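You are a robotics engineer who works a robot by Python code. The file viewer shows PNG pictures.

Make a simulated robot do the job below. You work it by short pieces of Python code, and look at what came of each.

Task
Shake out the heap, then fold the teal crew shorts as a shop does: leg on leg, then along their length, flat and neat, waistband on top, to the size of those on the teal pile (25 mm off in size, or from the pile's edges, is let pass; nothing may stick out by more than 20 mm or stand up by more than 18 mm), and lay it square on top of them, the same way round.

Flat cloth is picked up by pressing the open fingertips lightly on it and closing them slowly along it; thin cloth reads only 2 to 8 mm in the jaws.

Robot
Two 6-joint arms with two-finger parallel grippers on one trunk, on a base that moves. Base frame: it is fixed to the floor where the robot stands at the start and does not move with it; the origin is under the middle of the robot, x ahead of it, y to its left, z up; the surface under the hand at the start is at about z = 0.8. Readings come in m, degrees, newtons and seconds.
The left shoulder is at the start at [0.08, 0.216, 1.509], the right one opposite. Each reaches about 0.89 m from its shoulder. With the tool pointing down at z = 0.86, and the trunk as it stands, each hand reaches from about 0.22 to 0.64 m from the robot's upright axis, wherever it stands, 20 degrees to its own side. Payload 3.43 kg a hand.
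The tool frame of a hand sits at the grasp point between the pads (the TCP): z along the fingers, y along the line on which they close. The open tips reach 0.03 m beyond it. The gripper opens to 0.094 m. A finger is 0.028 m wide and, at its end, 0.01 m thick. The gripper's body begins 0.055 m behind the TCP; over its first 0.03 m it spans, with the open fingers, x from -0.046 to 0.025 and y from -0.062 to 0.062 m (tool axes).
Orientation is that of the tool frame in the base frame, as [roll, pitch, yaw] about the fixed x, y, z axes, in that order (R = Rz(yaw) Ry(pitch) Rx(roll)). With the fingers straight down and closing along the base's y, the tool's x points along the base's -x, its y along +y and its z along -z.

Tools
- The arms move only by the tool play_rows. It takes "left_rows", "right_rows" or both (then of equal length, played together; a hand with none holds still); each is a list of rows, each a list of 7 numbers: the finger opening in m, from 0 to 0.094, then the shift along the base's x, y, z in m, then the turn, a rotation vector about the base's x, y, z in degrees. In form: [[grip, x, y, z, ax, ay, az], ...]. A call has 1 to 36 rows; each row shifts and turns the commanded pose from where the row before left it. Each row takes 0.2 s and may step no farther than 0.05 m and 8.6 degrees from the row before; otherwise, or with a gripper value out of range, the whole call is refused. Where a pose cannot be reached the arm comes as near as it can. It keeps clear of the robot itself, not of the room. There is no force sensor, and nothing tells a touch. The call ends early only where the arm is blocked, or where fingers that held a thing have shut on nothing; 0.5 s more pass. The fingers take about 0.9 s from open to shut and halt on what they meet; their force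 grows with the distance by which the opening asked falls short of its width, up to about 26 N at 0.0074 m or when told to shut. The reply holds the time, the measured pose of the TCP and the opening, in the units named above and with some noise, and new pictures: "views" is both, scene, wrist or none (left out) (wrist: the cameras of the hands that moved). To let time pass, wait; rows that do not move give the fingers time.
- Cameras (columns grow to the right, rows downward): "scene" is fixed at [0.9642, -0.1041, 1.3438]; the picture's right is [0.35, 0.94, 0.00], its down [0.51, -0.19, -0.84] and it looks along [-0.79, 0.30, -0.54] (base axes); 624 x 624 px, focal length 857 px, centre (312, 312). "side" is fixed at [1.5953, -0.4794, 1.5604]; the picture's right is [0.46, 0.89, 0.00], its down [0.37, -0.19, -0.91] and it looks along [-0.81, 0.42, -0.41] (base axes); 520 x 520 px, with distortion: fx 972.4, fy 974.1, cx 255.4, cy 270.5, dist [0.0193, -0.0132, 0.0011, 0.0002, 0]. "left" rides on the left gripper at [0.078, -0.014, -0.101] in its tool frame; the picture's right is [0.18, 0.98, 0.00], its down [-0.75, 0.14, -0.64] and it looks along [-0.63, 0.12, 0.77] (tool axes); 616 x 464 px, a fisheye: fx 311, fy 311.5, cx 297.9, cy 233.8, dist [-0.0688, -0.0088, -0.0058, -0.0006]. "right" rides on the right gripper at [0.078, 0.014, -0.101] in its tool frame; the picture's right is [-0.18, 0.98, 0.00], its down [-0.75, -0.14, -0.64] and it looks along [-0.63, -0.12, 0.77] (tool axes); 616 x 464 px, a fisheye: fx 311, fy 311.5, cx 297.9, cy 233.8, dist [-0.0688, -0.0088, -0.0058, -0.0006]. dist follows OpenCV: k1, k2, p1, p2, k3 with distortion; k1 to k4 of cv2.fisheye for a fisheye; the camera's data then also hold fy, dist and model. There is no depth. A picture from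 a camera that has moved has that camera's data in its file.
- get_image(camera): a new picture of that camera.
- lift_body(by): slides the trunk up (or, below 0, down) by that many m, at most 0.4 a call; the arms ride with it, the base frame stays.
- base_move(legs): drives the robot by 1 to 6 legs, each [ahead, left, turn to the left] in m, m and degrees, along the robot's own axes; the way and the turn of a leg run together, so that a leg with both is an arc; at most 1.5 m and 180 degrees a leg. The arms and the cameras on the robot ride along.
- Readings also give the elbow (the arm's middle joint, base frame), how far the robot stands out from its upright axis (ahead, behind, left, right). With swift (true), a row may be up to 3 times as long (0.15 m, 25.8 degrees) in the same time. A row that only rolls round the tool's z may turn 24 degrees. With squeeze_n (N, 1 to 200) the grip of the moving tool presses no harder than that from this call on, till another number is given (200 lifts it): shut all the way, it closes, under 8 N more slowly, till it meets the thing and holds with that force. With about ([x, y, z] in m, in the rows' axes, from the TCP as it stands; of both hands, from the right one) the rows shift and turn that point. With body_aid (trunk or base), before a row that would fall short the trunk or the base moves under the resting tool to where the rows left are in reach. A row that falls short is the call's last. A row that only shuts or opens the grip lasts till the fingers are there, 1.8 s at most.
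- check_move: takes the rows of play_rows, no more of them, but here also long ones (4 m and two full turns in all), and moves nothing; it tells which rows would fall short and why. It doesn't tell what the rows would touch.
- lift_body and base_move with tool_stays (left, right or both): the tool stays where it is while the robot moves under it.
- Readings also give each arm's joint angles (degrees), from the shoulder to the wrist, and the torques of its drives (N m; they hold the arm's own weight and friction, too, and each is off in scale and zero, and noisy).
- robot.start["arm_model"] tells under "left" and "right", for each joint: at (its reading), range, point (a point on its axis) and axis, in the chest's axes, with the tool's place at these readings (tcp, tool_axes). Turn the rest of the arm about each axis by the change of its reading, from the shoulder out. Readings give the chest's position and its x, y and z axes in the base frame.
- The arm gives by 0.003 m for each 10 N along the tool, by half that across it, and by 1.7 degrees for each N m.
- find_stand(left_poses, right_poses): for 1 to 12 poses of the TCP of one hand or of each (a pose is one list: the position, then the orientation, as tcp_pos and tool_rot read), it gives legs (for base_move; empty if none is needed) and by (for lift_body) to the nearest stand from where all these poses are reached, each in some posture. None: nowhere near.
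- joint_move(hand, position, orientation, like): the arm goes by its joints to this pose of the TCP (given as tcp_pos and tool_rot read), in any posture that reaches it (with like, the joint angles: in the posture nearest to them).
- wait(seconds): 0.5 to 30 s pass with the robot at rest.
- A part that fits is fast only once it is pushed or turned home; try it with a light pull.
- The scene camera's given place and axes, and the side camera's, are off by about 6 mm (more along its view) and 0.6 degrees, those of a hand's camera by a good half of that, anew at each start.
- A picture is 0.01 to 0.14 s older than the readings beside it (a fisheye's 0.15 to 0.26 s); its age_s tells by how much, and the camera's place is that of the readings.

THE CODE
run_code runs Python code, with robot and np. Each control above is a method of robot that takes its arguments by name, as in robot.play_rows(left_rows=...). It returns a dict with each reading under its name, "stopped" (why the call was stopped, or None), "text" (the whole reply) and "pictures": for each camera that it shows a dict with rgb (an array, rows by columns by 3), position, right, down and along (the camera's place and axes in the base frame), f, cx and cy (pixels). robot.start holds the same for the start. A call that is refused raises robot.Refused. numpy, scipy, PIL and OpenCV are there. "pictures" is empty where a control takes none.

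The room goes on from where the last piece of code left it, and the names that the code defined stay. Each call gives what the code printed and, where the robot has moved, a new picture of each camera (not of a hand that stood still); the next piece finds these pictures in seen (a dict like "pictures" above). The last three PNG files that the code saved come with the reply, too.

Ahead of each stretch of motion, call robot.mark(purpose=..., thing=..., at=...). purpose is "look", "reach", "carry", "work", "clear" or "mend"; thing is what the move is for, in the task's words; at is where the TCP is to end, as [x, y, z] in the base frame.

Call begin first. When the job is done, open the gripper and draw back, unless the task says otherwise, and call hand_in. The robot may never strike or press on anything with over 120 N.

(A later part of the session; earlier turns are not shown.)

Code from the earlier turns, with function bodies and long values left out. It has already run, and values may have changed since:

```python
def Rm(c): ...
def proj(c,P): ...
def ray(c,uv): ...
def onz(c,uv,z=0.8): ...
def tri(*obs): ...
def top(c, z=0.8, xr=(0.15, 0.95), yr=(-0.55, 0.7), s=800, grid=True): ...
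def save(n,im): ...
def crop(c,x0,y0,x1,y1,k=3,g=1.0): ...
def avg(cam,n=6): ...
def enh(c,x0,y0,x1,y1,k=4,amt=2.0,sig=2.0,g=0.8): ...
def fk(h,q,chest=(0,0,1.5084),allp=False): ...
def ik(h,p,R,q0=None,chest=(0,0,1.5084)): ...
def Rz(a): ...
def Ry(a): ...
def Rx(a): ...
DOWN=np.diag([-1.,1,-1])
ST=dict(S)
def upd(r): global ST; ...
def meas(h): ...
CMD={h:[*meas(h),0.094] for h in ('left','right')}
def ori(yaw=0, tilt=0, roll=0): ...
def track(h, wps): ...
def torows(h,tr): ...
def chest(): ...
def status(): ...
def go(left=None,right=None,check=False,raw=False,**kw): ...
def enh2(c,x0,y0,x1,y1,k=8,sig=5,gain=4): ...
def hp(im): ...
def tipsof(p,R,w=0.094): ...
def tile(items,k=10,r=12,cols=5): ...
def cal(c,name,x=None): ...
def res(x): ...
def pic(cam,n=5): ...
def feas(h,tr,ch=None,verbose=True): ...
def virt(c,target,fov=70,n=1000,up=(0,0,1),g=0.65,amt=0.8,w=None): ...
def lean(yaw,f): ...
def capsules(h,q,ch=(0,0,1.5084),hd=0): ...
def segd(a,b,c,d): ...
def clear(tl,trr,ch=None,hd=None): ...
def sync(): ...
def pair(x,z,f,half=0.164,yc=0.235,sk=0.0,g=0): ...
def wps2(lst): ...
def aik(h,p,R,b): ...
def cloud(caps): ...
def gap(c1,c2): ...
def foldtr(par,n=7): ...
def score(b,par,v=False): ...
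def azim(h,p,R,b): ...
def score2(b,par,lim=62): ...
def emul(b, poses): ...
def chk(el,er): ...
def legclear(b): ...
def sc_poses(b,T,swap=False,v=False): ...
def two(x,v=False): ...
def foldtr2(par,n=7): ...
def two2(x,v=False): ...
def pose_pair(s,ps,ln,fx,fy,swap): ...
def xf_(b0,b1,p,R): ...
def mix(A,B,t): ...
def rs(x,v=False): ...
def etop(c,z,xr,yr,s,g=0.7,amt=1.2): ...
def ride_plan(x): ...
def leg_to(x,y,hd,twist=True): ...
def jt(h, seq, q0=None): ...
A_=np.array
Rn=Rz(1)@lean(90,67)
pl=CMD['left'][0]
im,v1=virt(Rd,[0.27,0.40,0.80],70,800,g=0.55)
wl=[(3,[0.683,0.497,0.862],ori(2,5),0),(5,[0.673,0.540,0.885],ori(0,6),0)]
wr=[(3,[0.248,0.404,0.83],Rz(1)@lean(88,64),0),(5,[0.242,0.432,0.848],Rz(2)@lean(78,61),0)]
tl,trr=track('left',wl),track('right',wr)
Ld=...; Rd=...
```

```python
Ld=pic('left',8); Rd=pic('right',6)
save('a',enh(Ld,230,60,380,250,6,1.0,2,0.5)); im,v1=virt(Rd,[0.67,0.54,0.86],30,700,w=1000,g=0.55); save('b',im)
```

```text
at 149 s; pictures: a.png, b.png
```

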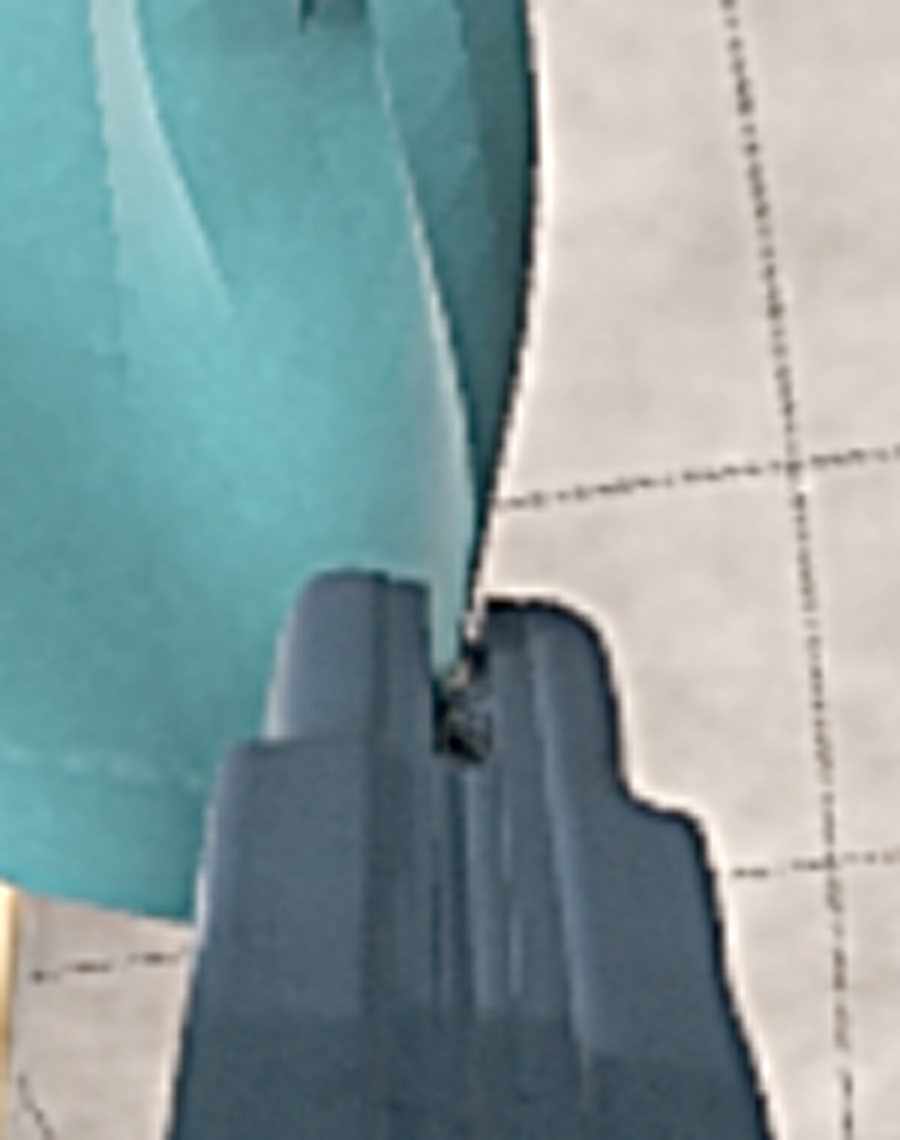

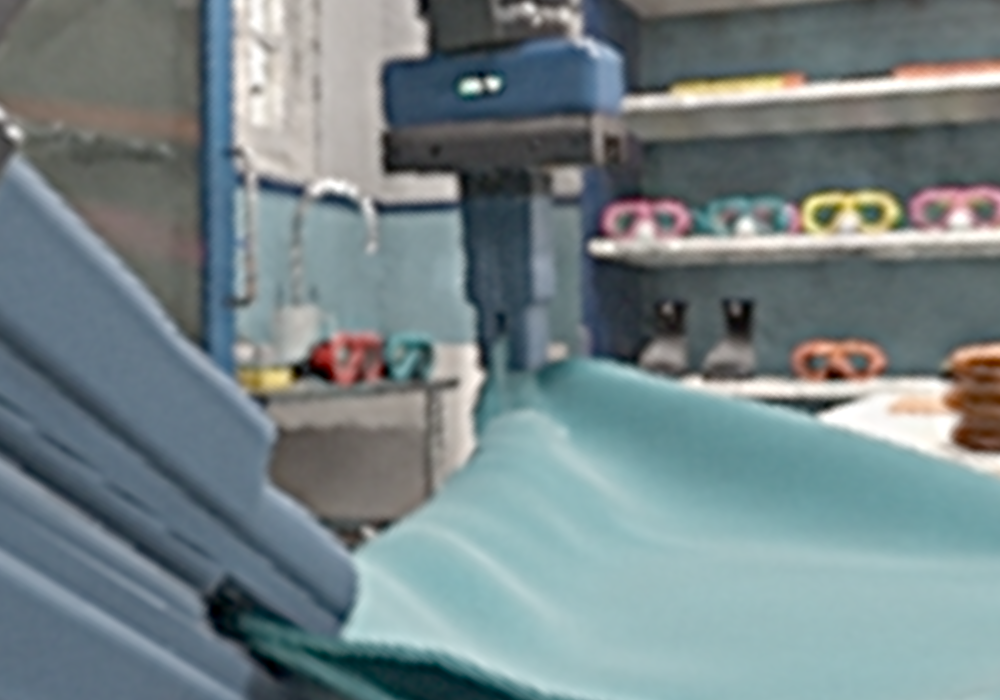

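```python
B0=[*ST['robot x, y, heading'],-0.2]
for dy,dx in ((0.24,0),(0.26,0)):
  B1=[B0[0]+dx,B0[1]-dy,B0[2],-0.2]
  print(dy,[(fx,fy,round(aik('left',A_([0.678,-0.005,0.845]),Ry(-fx)@Rx(-fy)@DOWN,B1)[0],3)) for fx,fy in ((20,20),(25,30),(30,15),(30,25),(35,10),(35,20),(40,10),(20,40),(30,40))])
B1=[B0[0],B0[1]-0.25,B0[2],-0.2]
Rr_=lean(0,68); Rl_=Ry(-22)@Rx(-12)@DOWN
jt('right',[(B0,meas('right')),(B0,(A_([0.245,0.396,0.92]),Rr_)),(B1,(A_([0.245,0.146,0.92]),Rr_)),(B1,(A_([0.246,0.104,0.832]),Rz(2)@lean(-90,60)))])
jt('left',[(B0,meas('left')),(B0,(A_([0.668,0.396,1.04]),Rl_)),(B1,(A_([0.668,0.146,1.04]),Rl_)),(B1,(A_([0.668,-0.005,0.85]),Ry(-30)@Rx(-25)@DOWN))])
```

```text
0.24 [(20, 20, np.float64(-0.006)), (25, 30, np.float64(0.009)), (30, 15, np.float64(0.002)), (30, 25, np.float64(0.013)), (35, 10, np.float64(-0.0)), (35, 20, np.float64(0.014)), (40, 10, np.float64(0.004)), (20, 40, np.float64(0.003)), (30, 40, np.float64(0.015))]
0.26 [(20, 20, np.float64(0.005)), (25, 30, np.float64(0.02)), (30, 15, np.float64(0.014)), (30, 25, np.float64(0.024)), (35, 10, np.float64(0.012)), (35, 20, np.float64(0.026)), (40, 10, np.float64(0.016)), (20, 40, np.float64(0.013)), (30, 40, np.float64(0.025))]
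right [0.242 0.432 0.848] [-55. -21.   0. 116. -19. -36. -56.] err 0.0
right [0.245 0.396 0.92 ] [-48. -23.   0. 126. -11. -36.  12.] err 0.0
right [0.245 0.146 0.92 ] [-48. -23.   0. 126. -11. -36.  12.] err 0.0
right [0.246 0.104 0.832] [-35. -21.   0. 114.  13. -33.  75.] err 0.0
left [0.673 0.54  0.885] [  24.   34.    0.   74.   -1. -102.   16.] err 0.0
left [0.668 0.396 1.04 ] [  12.   40.    0.   89.    0. -104.   27.] err 0.0
left [0.668 0.146 1.04 ] [  12.   40.    0.   89.    0. -104.   27.] err 0.0
left [ 0.668 -0.005  0.85 ] [  1.  40.   0.  49.   3. -51.  31.] err 0.0
at 149 s; pictures: none, as the robot has not moved
```

```python
wl=[(4,[0.670,0.495,0.965],Ry(-13)@Rx(-4)@DOWN,0),(5,[0.664,0.40,1.035],Rl_,0)]
wr=[(4,[0.243,0.418,0.885],lean(44,64),0),(5,[0.245,0.396,0.913],Rr_,0)]
tl,trr=track('left',wl),track('right',wr); go(left=wl,right=wr,check=True)
if feas('left',tl)<1 and feas('right',trr)<1:
    robot.mark(purpose='work',thing='fold the teal crew shorts leg on leg',at=[0.664,0.15,1.035])
    r=go(left=wl,right=wr)
    if not r['stopped'] and ST['left_grip_width']>0.0015:
        bx,by,hd=ST['robot x, y, heading']
        r=upd(robot.base_move(legs=[leg_to(bx,by-0.25,hd)])); print(r['stopped'],ST['chest axes']); sync(); status()
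```

```text
left rows 9 max step 0.025 turn 2.4
right rows 9 max step 0.011 turn 8.8
every row is in reach
left worst 0.0 min [  12.   34.    0.   77.   -1. -107.   17.] max [  23.   39.    0.   90.    0. -104.   27.] maxstep [2. 1. 0. 3. 1. 2. 2.]
right worst 0.0 min [-54. -23.   0. 118. -18. -37. -50.] max [-47. -22.   0. 125. -10. -34.  11.] maxstep [1. 0. 0. 1. 2. 1. 9.]
right rows 9 max step 0.011 turn 8.8
Traceback (most recent call last):
  File "code75", line 7, in <module>
    r=go(left=wl,right=wr)
  File "code7", line 45, in go
    if not check: assert ms<=0.05*lim and mr<=8.6*lim
                         ^^^^^^^^^^^^^^^^^^^^^^^^^^^^
AssertionError
at 149 s; pictures: scene, side
```

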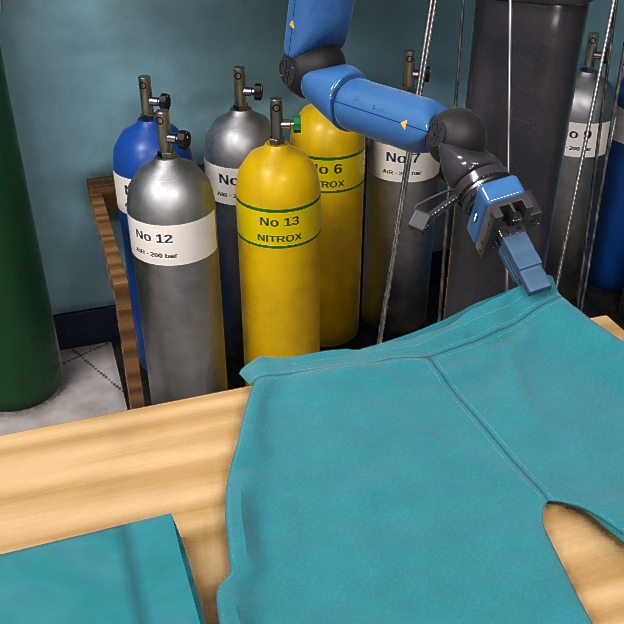

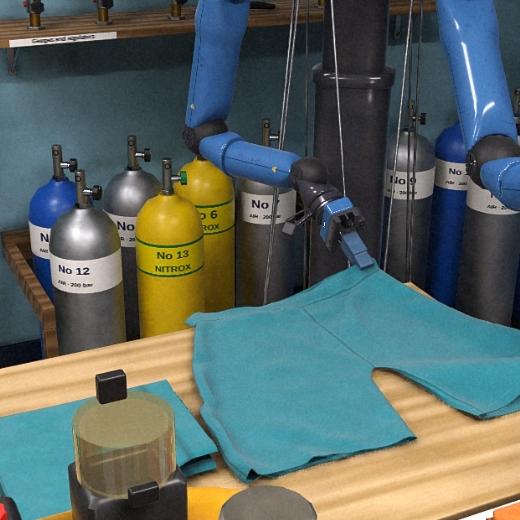

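```python
wl=[(5,[0.670,0.495,0.965],Ry(-13)@Rx(-4)@DOWN,0),(6,[0.664,0.40,1.035],Rl_,0)]
wr=[(5,[0.243,0.418,0.885],lean(44,64),0),(6,[0.245,0.396,0.913],Rr_,0)]
r=go(left=wl,right=wr)
if not r['stopped'] and ST['left_grip_width']>0.0015:
    bx,by,hd=ST['robot x, y, heading']
    r=upd(robot.base_move(legs=[leg_to(bx,by-0.25,hd)])); print(r['stopped'],ST['chest axes']); sync(); status()
```

```text
left pos [0.6644 0.3997 1.0341] rot [-167.9, 21.9, -179.8] grip 0.0027 err mm [ 0.4 -0.3 -0.9] q [11.5, 39.1, 0.0, 89.6, 0.2, -103.8, 27.1]
right pos [0.2447 0.3961 0.9132] rot [179.9, 67.8, -179.9] grip 0.0038 err mm [-0.3  0.1  0.2] q [-47.0, -23.3, 0.0, 125.3, -10.1, -34.8, 10.7]
t 151.8 chest [-0.0731, 0.5877, 1.3083] base [-0.0728, 0.5864, -40.7]
None [[0.7636, -0.6457, 0.0057], [0.6456, 0.7636, 0.0104], [-0.0111, -0.0043, 0.9999]]
left pos [0.665  0.1522 1.0364] rot [-167.9, 22.0, -179.4] grip 0.0027 err mm [0. 0. 0.] q [12.6, 39.6, 0.0, 87.4, 1.2, -102.5, 26.5]
right pos [0.2461 0.1447 0.9146] rot [179.9, 67.8, -179.5] grip 0.0038 err mm [0. 0. 0.] q [-47.7, -21.6, 0.0, 124.0, -10.9, -35.9, 11.4]
t 154.5 chest [-0.0864, 0.3292, 1.3096] base [-0.0719, 0.3396, -40.4]
at 155 s; pictures: scene, right, left, side
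```

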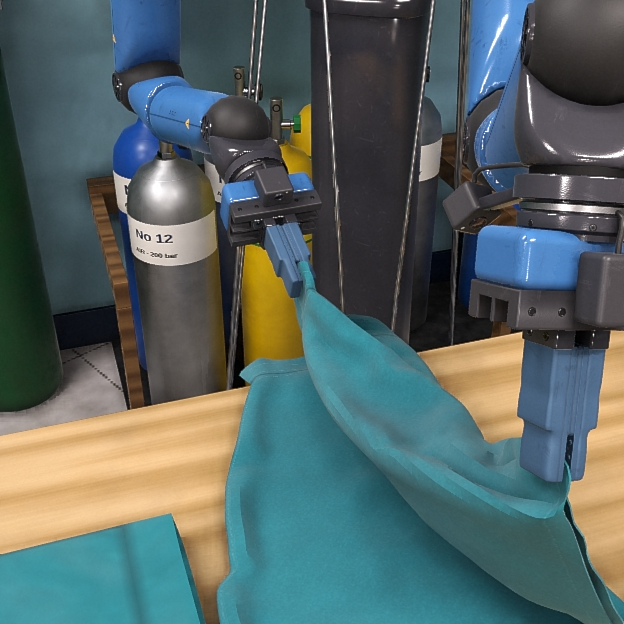

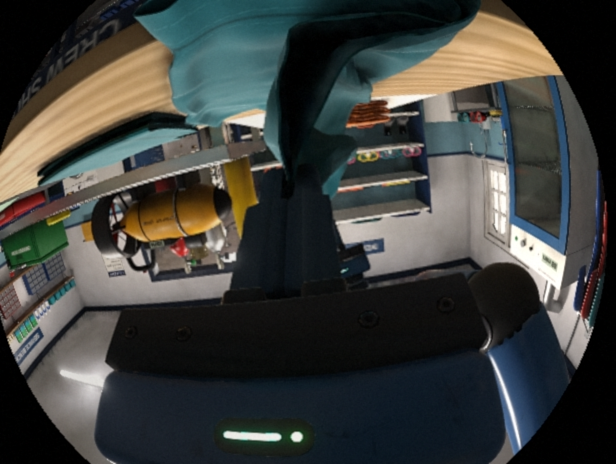

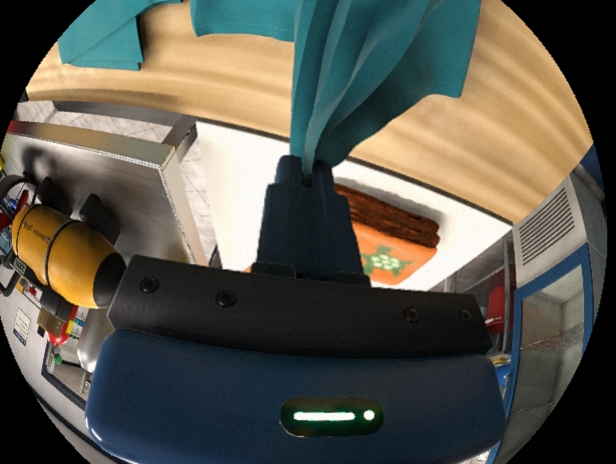

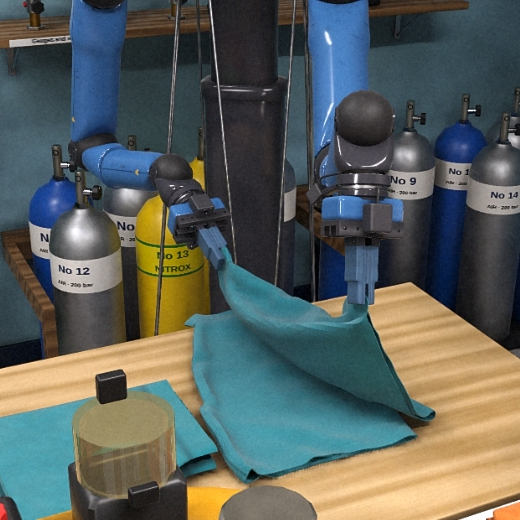

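```python
Ld=pic('left',2); print(onz(Ld,(196,35),0.808))
def tipw(p,R): return A_(p)-R[:,2]*0.03
Re=Ry(-30)@Rx(-25)@DOWN; Rm_=Ry(-26)@Rx(-19)@DOWN
wl=[(4,tipw([0.680,0.062,0.955],Rm_),Rm_,0),(4,tipw([0.686,0.006,0.885],Re),Re,0),(3,tipw([0.687,-0.003,0.845],Re),Re,0)]
wr=[(4,[0.246,0.121,0.888],lean(-33,65),0),(4,[0.246,0.105,0.858],lean(-66,62),0),(3,[0.246,0.102,0.842],lean(-88,60),0)]
tl,trr=track('left',wl),track('right',wr); go(left=wl,right=wr,check=True)
if feas('left',tl)<3 and feas('right',trr)<1:
    robot.mark(purpose='work',thing='fold the teal crew shorts leg on leg',at=list(tl[-1][0]))
    r=go(left=wl,right=wr)
    Rd=pic('right',2); Ld=pic('left',2); Sd=pic('side',3); Sc=pic('scene',3)
    save('a',etop(Sd,0.812,(0.2,0.8),(-0.12,0.4),1500)); save('b',etop(Sc,0.812,(0.2,0.65),(-0.12,0.4),1700))
```

```text
[ 0.70351347 -0.02991696  0.808     ]
left rows 11 max step 0.026 turn 2.1
right rows 11 max step 0.009 turn 8.3
every row is in reach
left worst 0.0 min [  4.  39.   0.  52.   1. -98.  27.] max [ 11.  40.   0.  85.   5. -54.  29.] maxstep [1. 1. 0. 4. 1. 6. 1.]
right worst 0.0 min [-46. -21.   0. 114.  -9. -35.  18.] max [-38. -19.   0. 123.   4. -34.  83.] maxstep [1. 0. 0. 1. 2. 0. 7.]
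left pos [0.6745 0.0096 0.8658] rot [-155.2, 30.0, 180.0] grip 0.0027 err mm [ 1.1 -0.1 -2.7] q [3.4, 40.4, 0.0, 49.6, 5.2, -52.4, 28.6]
right pos [0.2462 0.1017 0.8427] rot [120.1, 1.8, 90.9] grip 0.0038 err mm [ 0.2 -0.3  0.7] q [-37.1, -20.1, 0.0, 114.6, 4.1, -35.4, 82.8]
t 159.3 chest [-0.0868, 0.3293, 1.3096] base [-0.0719, 0.3398, -40.4]
at 159 s; pictures: scene, right, left, side, a.png, b.png
```

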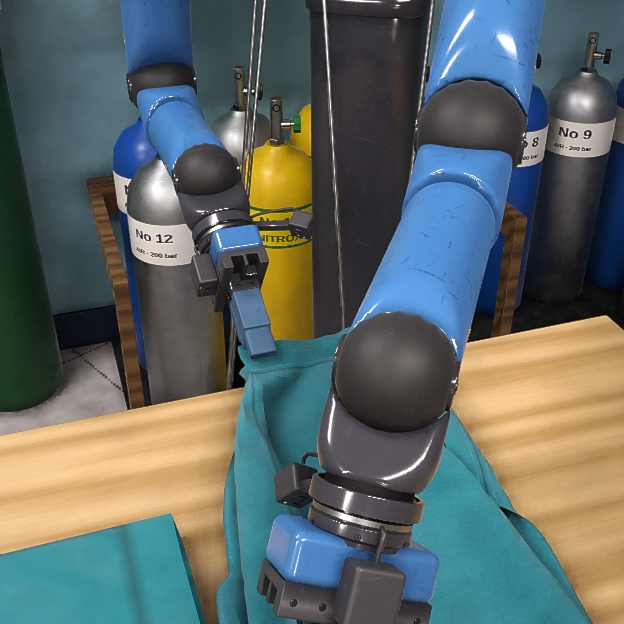

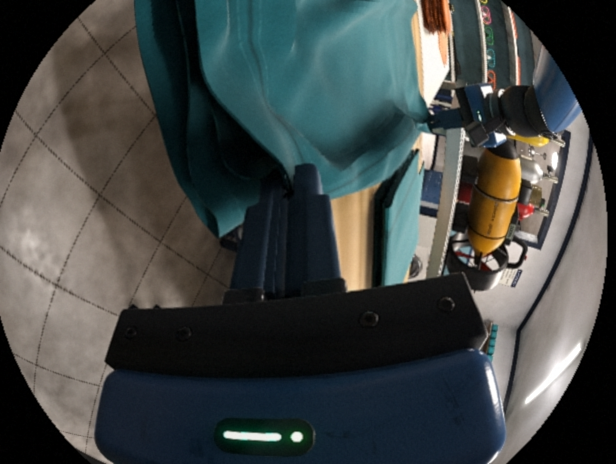

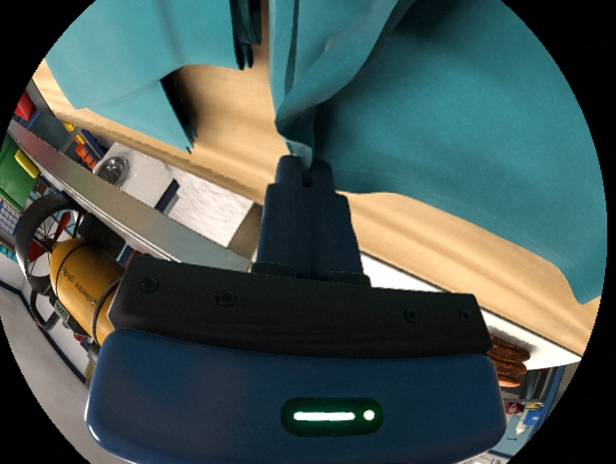

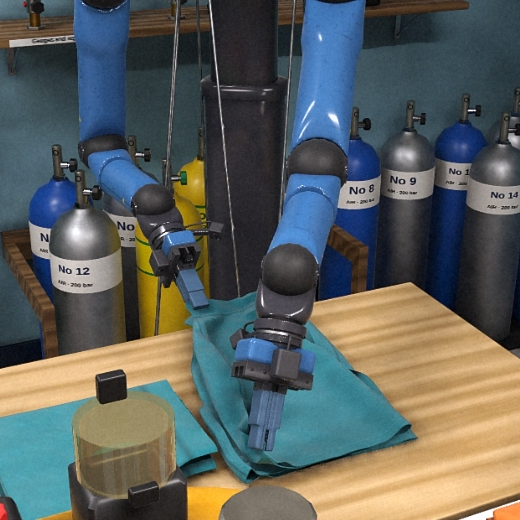

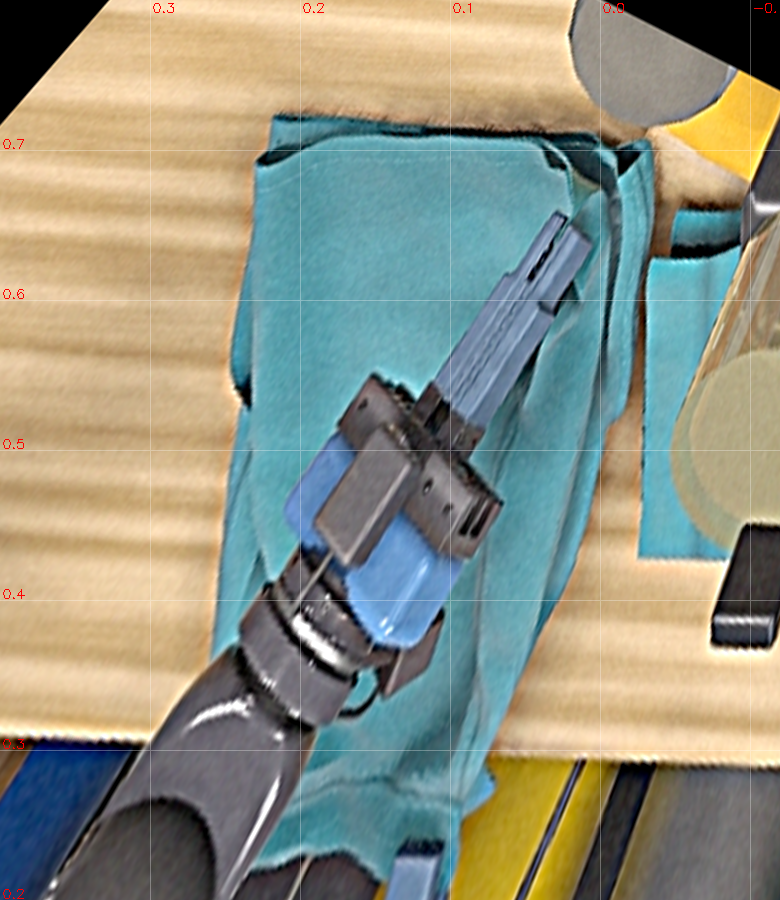

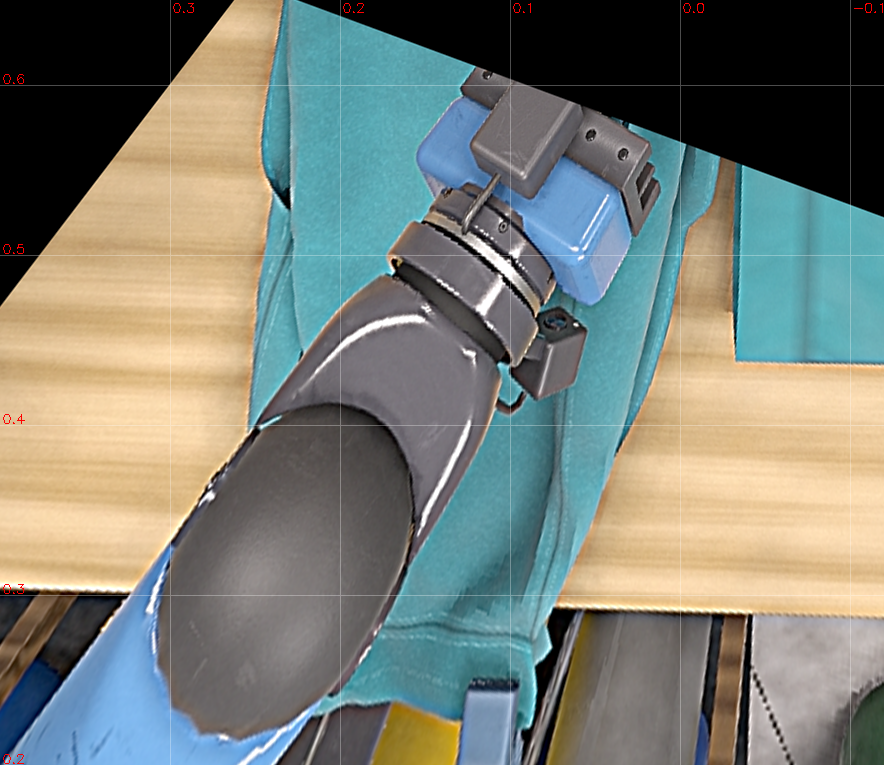

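```python
Rd=pic('right',5); Ld=pic('left',5); Sd=pic('side',6); Sc=pic('scene',4)
save('a',enh(Sd,175,280,430,495,5,1.2,2,0.8)); save('b',enh(Sc,205,320,624,624,3,1.2,2,0.8))
im,v1=virt(Rd,[0.42,0.12,0.81],85,800,w=1200,g=0.55); save('c',im)
```

```text
at 159 s; pictures: a.png, b.png, c.png
```

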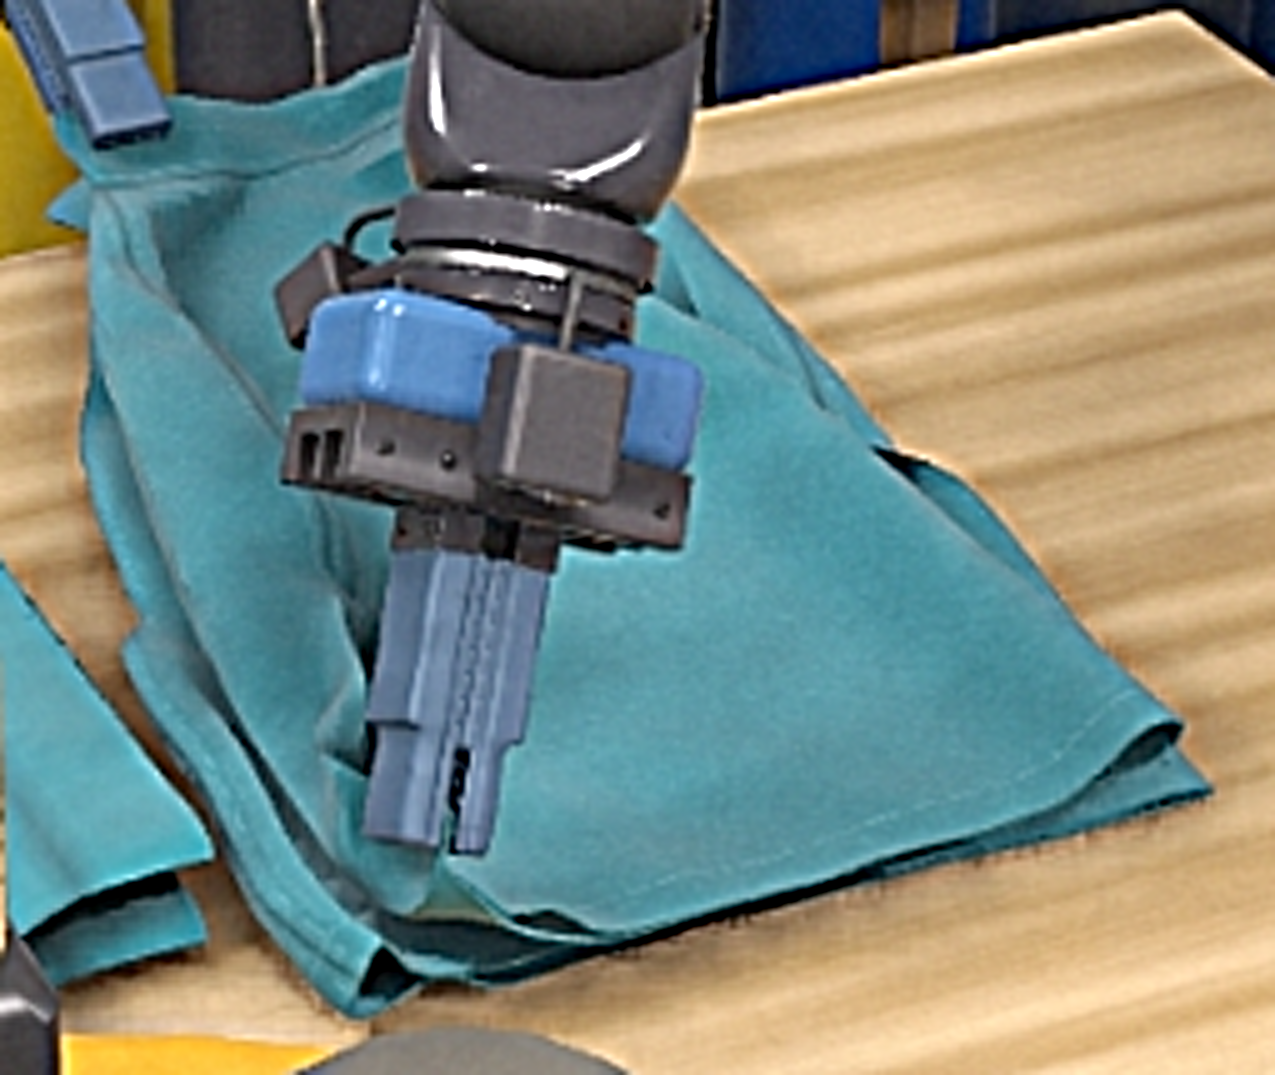

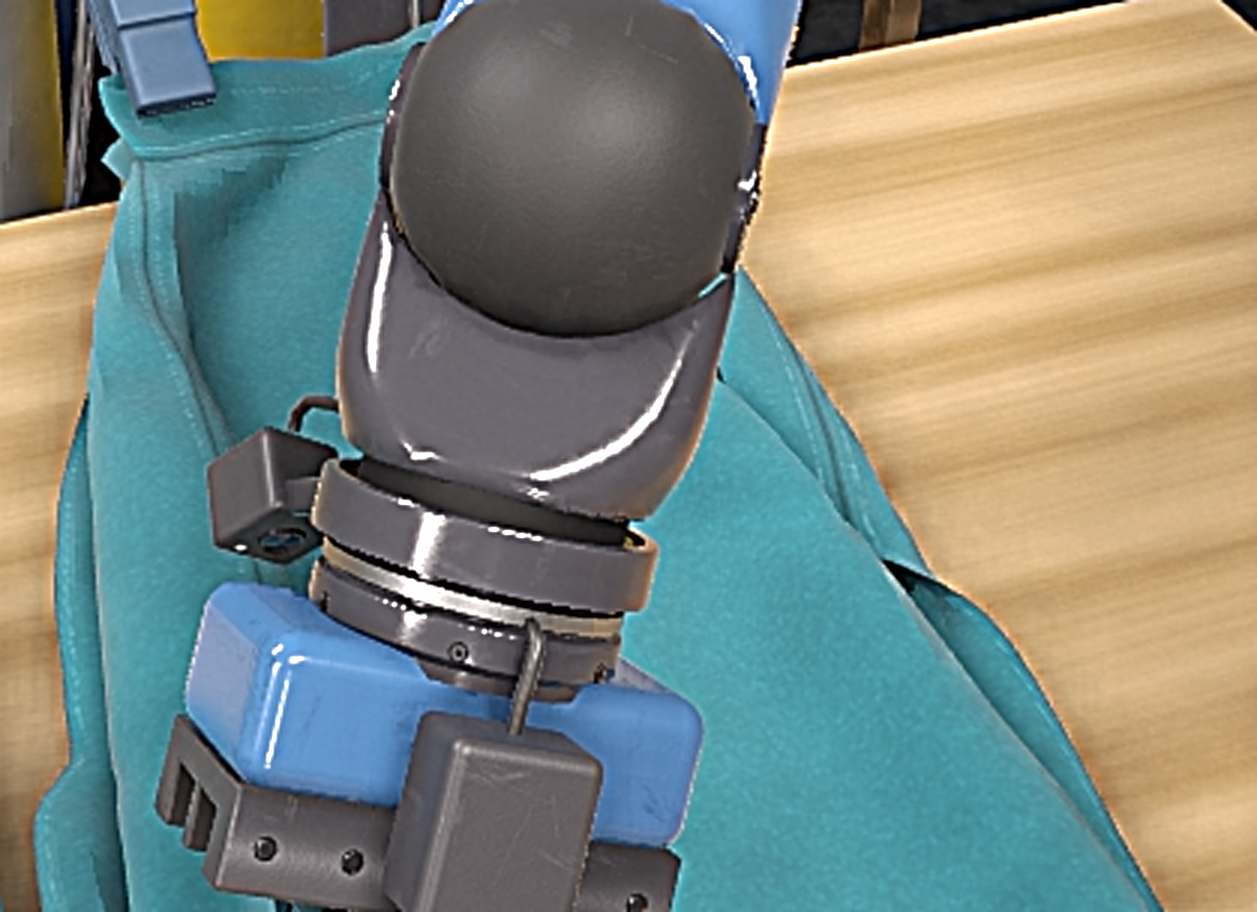

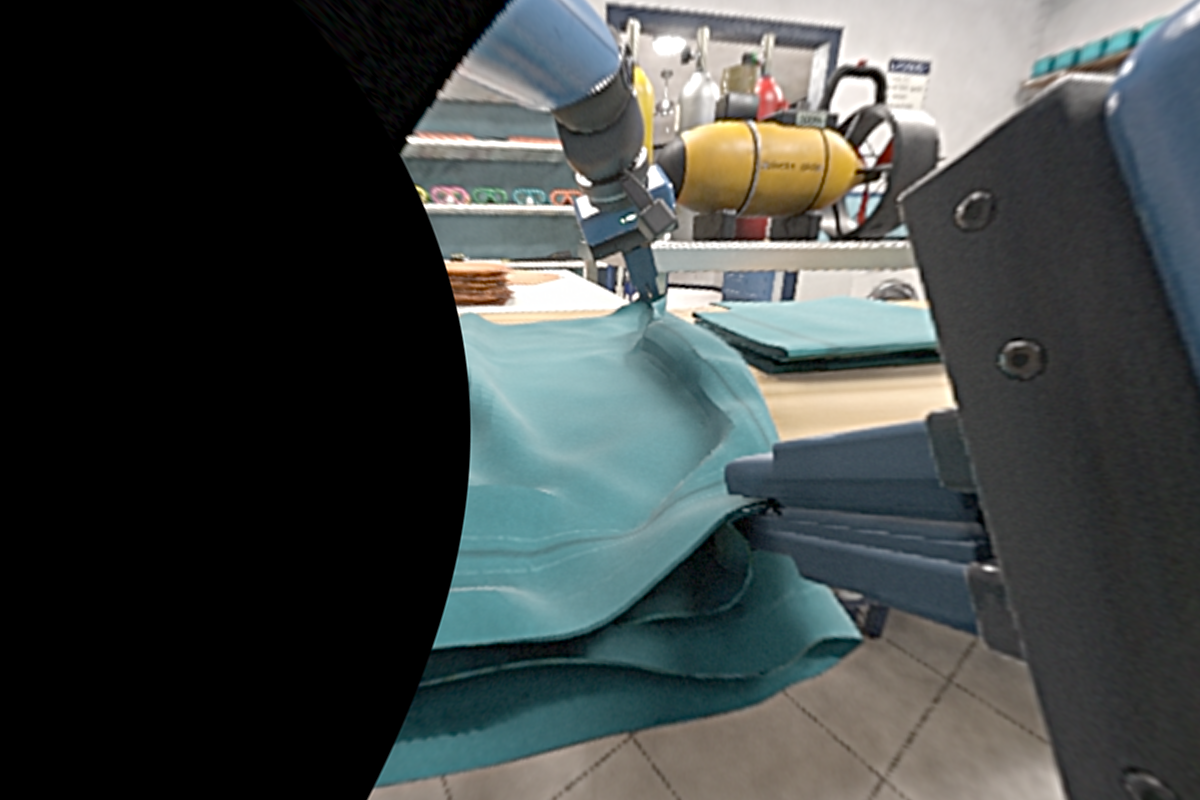

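```python
pl,Rl,_=CMD['left']; pr,Rr,_=CMD['right']
p1=pl+[0,-0.002,-0.016]; q1=pr+[0,-0.002,-0.007]
wl=[(3,p1,None,0),(3,p1+[0,0,0.003],None,0.028),(3,p1+[-0.012,0.0,0.05],None,0.03),(6,[0.52,0.13,1.04],Ry(-22)@ori(-40,0),0.05)]
wr=[(3,q1,None,0),(3,q1+[0,0,0.004],None,0.022),(3,q1-Rr[:,2]*0.045+[0,0,0.003],None,0.03),(6,[0.20,0.07,0.93],lean(-42,52),0.06)]
tl,trr=track('left',wl),track('right',wr); go(left=wl,right=wr,check=True)
if feas('left',tl)<4 and feas('right',trr)<1:
    r=go(left=tl[:3],right=trr[:3],raw=True)
    robot.mark(purpose='clear',thing='teal crew shorts',at=list(tl[-1][0]))
    r=go(left=tl[3:],right=trr[3:],raw=True)
    Rd=pic('right',3); Ld=pic('left',3); Sd=pic('side',3); Sc=pic('scene',3)
    save('a',etop(Sd,0.812,(0.2,0.8),(-0.12,0.4),1500)); save('b',etop(Sc,0.812,(0.2,0.65),(-0.12,0.4),1700))
```

```text
left rows 15 max step 0.055 turn 7.7
right rows 15 max step 0.020 turn 7.8
left hand would fall short: row 15 (row 15: joint 5 at its end (1 is at the shoulder); short by 0.032 m and 5.0 degrees; the last pose is in reach with the trunk moved by 0.05 m; with body_aid the robot looks for a place from which the rows are in reach)
left worst 20.2 min [  -3.   28.    0.   47.  -18. -115.   -8.] max [  4.  41.   0. 109.   5. -50.  30.] maxstep [ 2.  5.  0. 11.  6. 11.  9.]
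at 159 s; pictures: scene, side
```

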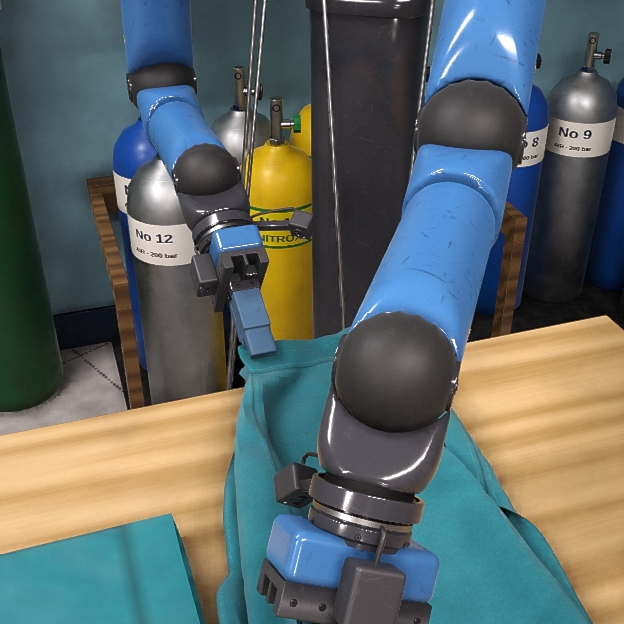

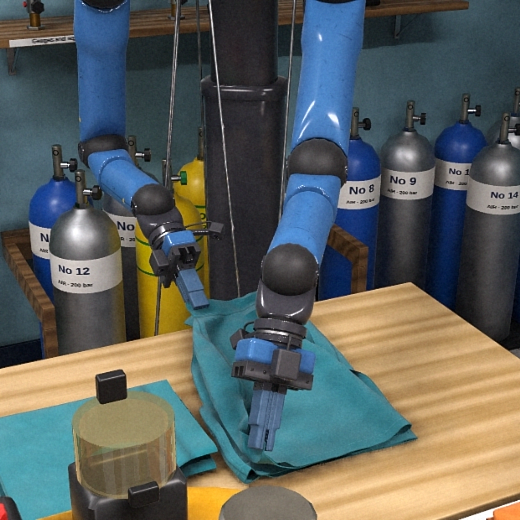

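```python
wl=[(3,p1,None,0),(3,p1+[0,0,0.003],None,0.028),(3,p1+[-0.012,0.0,0.05],None,0.03),(12,[0.47,0.24,1.0],Rz(-15)@lean(-75,35),0.06)]
wr=[(3,q1,None,0),(3,q1+[0,0,0.004],None,0.022),(3,q1-Rr[:,2]*0.045+[0,0,0.003],None,0.03),(12,[0.195,0.07,0.93],lean(3,55),0.07)]
tl,trr=track('left',wl),track('right',wr); go(left=wl,right=wr,check=True)
if feas('left',tl)<1 and feas('right',trr)<1:
    r=go(left=tl[:3],right=trr[:3],raw=True)
    robot.mark(purpose='clear',thing='teal crew shorts',at=list(tl[-1][0]))
    r=go(left=tl[3:],right=trr[3:],raw=True)
    Rd=pic('right',3); Ld=pic('left',3); Sd=pic('side',3); Sc=pic('scene',3)
    save('a',etop(Sd,0.812,(0.2,0.8),(-0.12,0.4),1500)); save('b',etop(Ld,0.812,(0.2,0.8),(-0.12,0.4),1500))
```

```text
left rows 21 max step 0.042 turn 7.5
right rows 21 max step 0.020 turn 7.6
every row is in reach
left worst 0.0 min [   1.    4.    0.   47.  -12. -106.  -61.] max [  5.  41.   0. 135.   5. -50.  30.] maxstep [1. 5. 0. 7. 1. 5. 9.]
right worst 0.0 min [-37. -26.   0. 113.   5. -58. -17.] max [-28. -19.   0. 136.  12. -34.  83.] maxstep [1. 3. 0. 4. 1. 2. 8.]
left pos [0.6753 0.0076 0.8507] rot [-155.2, 30.0, -179.9] grip 0.0027 err mm [ 1.9 -0.1 -1.8] q [3.2, 41.5, 0.0, 44.8, 5.3, -48.7, 28.4]
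right pos [0.2477 0.0999 0.8337] rot [120.1, 1.9, 90.9] grip 0.0038 err mm [ 1.7 -0.1 -1.3] q [-36.7, -19.8, 0.0, 112.7, 4.9, -33.8, 81.8]
t 161.1 chest [-0.0869, 0.3294, 1.3096] base [-0.0719, 0.3398, -40.4]
left pos [0.4711 0.2398 0.9974] rot [145.9, 8.6, 87.5] grip 0.0604 err mm [ 1.1 -0.2 -2.6] q [4.7, 3.2, 0.0, 134.5, -11.5, -104.7, -60.4]
right pos [0.1963 0.0703 0.9282] rot [-175.6, 55.1, -174.7] grip 0.0707 err mm [ 1.3  0.3 -1.8] q [-27.1, -24.0, 0.0, 135.4, 12.4, -58.2, -17.5]
t 166.0 chest [-0.0874, 0.33, 1.3096] base [-0.0719, 0.3398, -40.4]
at 166 s; pictures: scene, right, left, side, a.png, b.png
```

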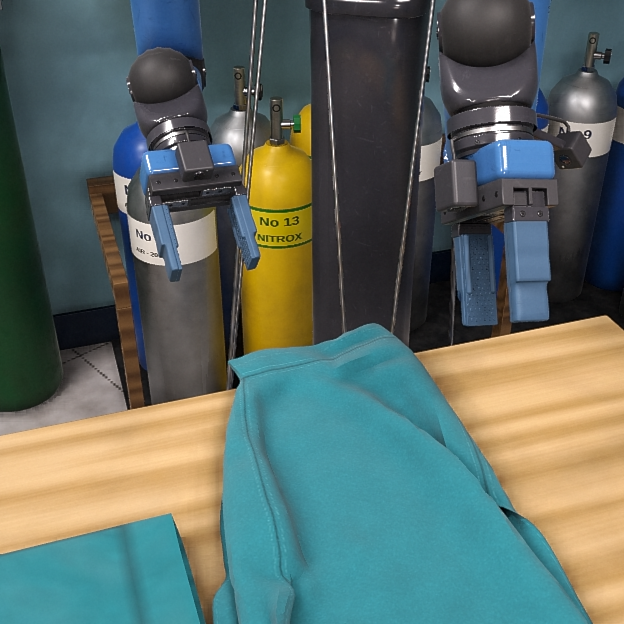

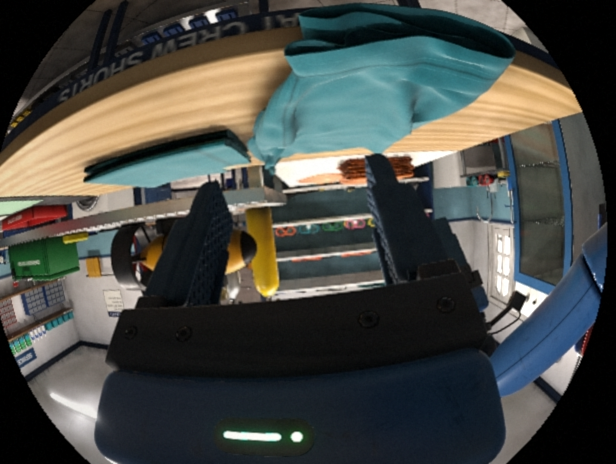

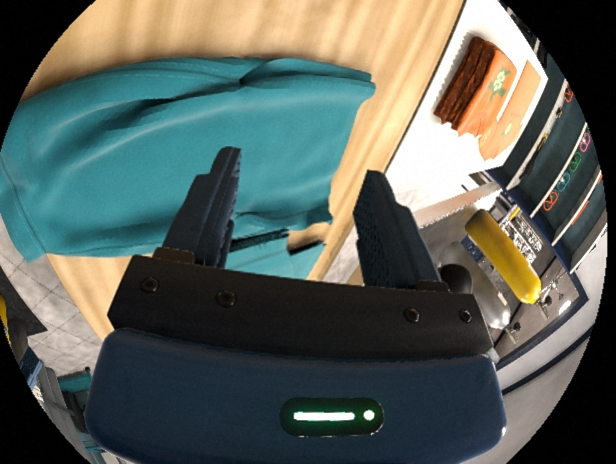

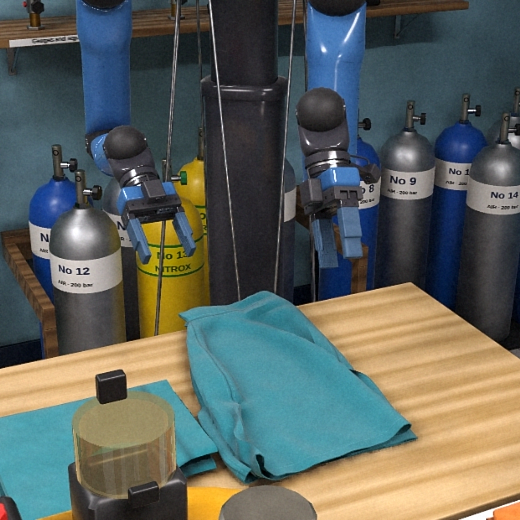

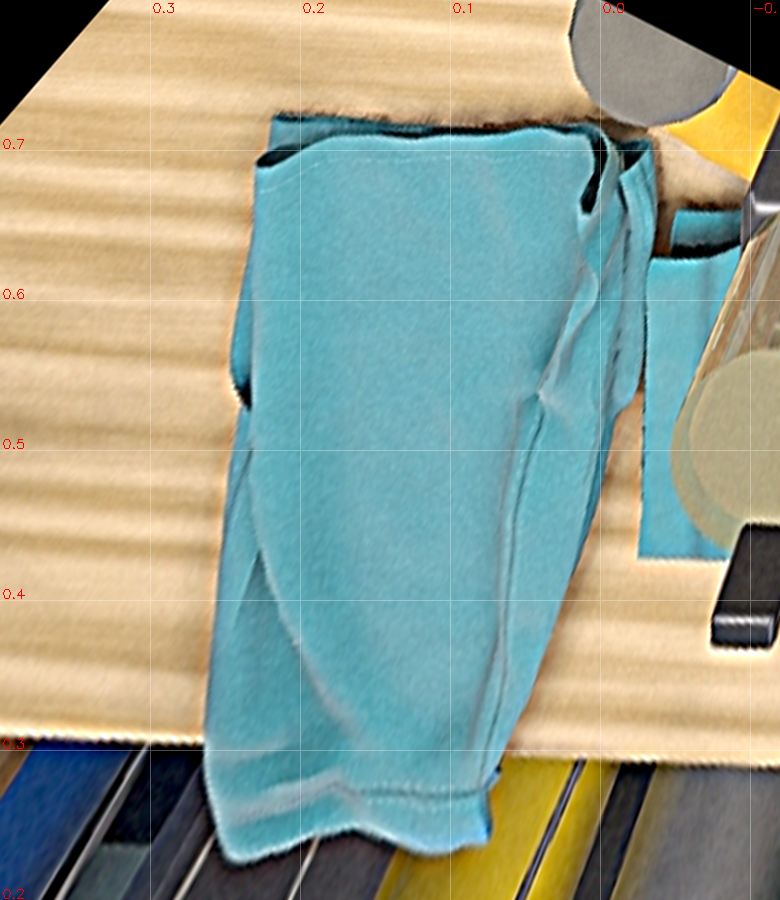

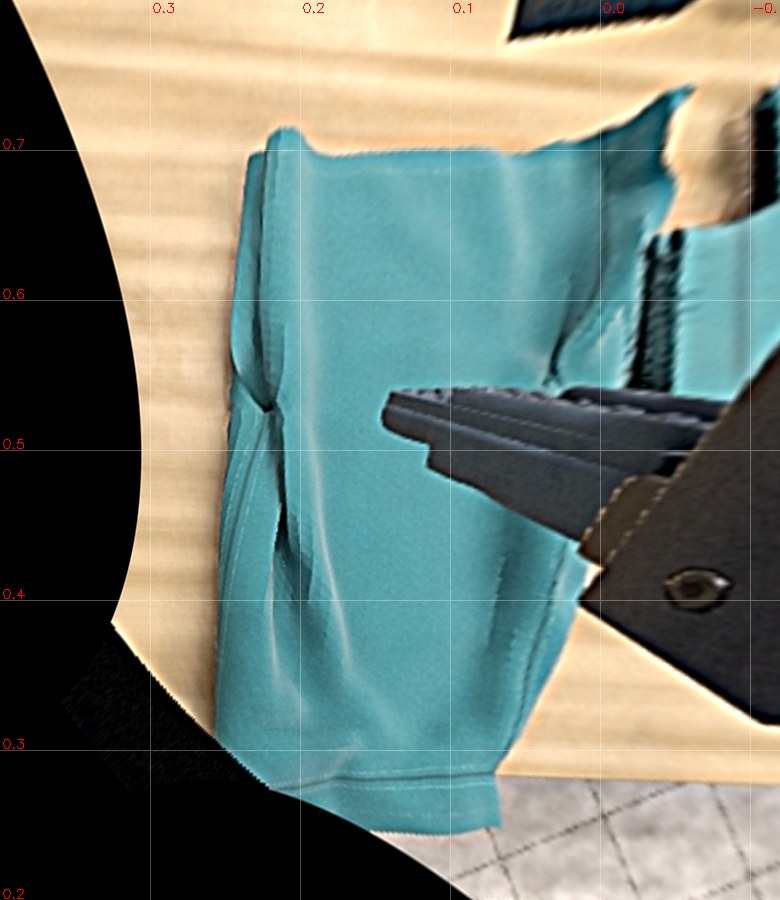

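```python
Rd=pic('right',6); Ld=pic('left',6); Sd=pic('side',6); Sc=pic('scene',4)
save('a',enh(Sd,170,280,430,495,5,1.2,2,0.8))
im,v1=virt(Rd,[0.45,0.12,0.81],70,700,w=1500,g=0.55); save('b',im)
im,v2=virt(Ld,[0.5,0.14,0.81],65,800,w=1400,g=0.6); save('c',im)
```

```text
at 166 s; pictures: a.png, b.png, c.png
```

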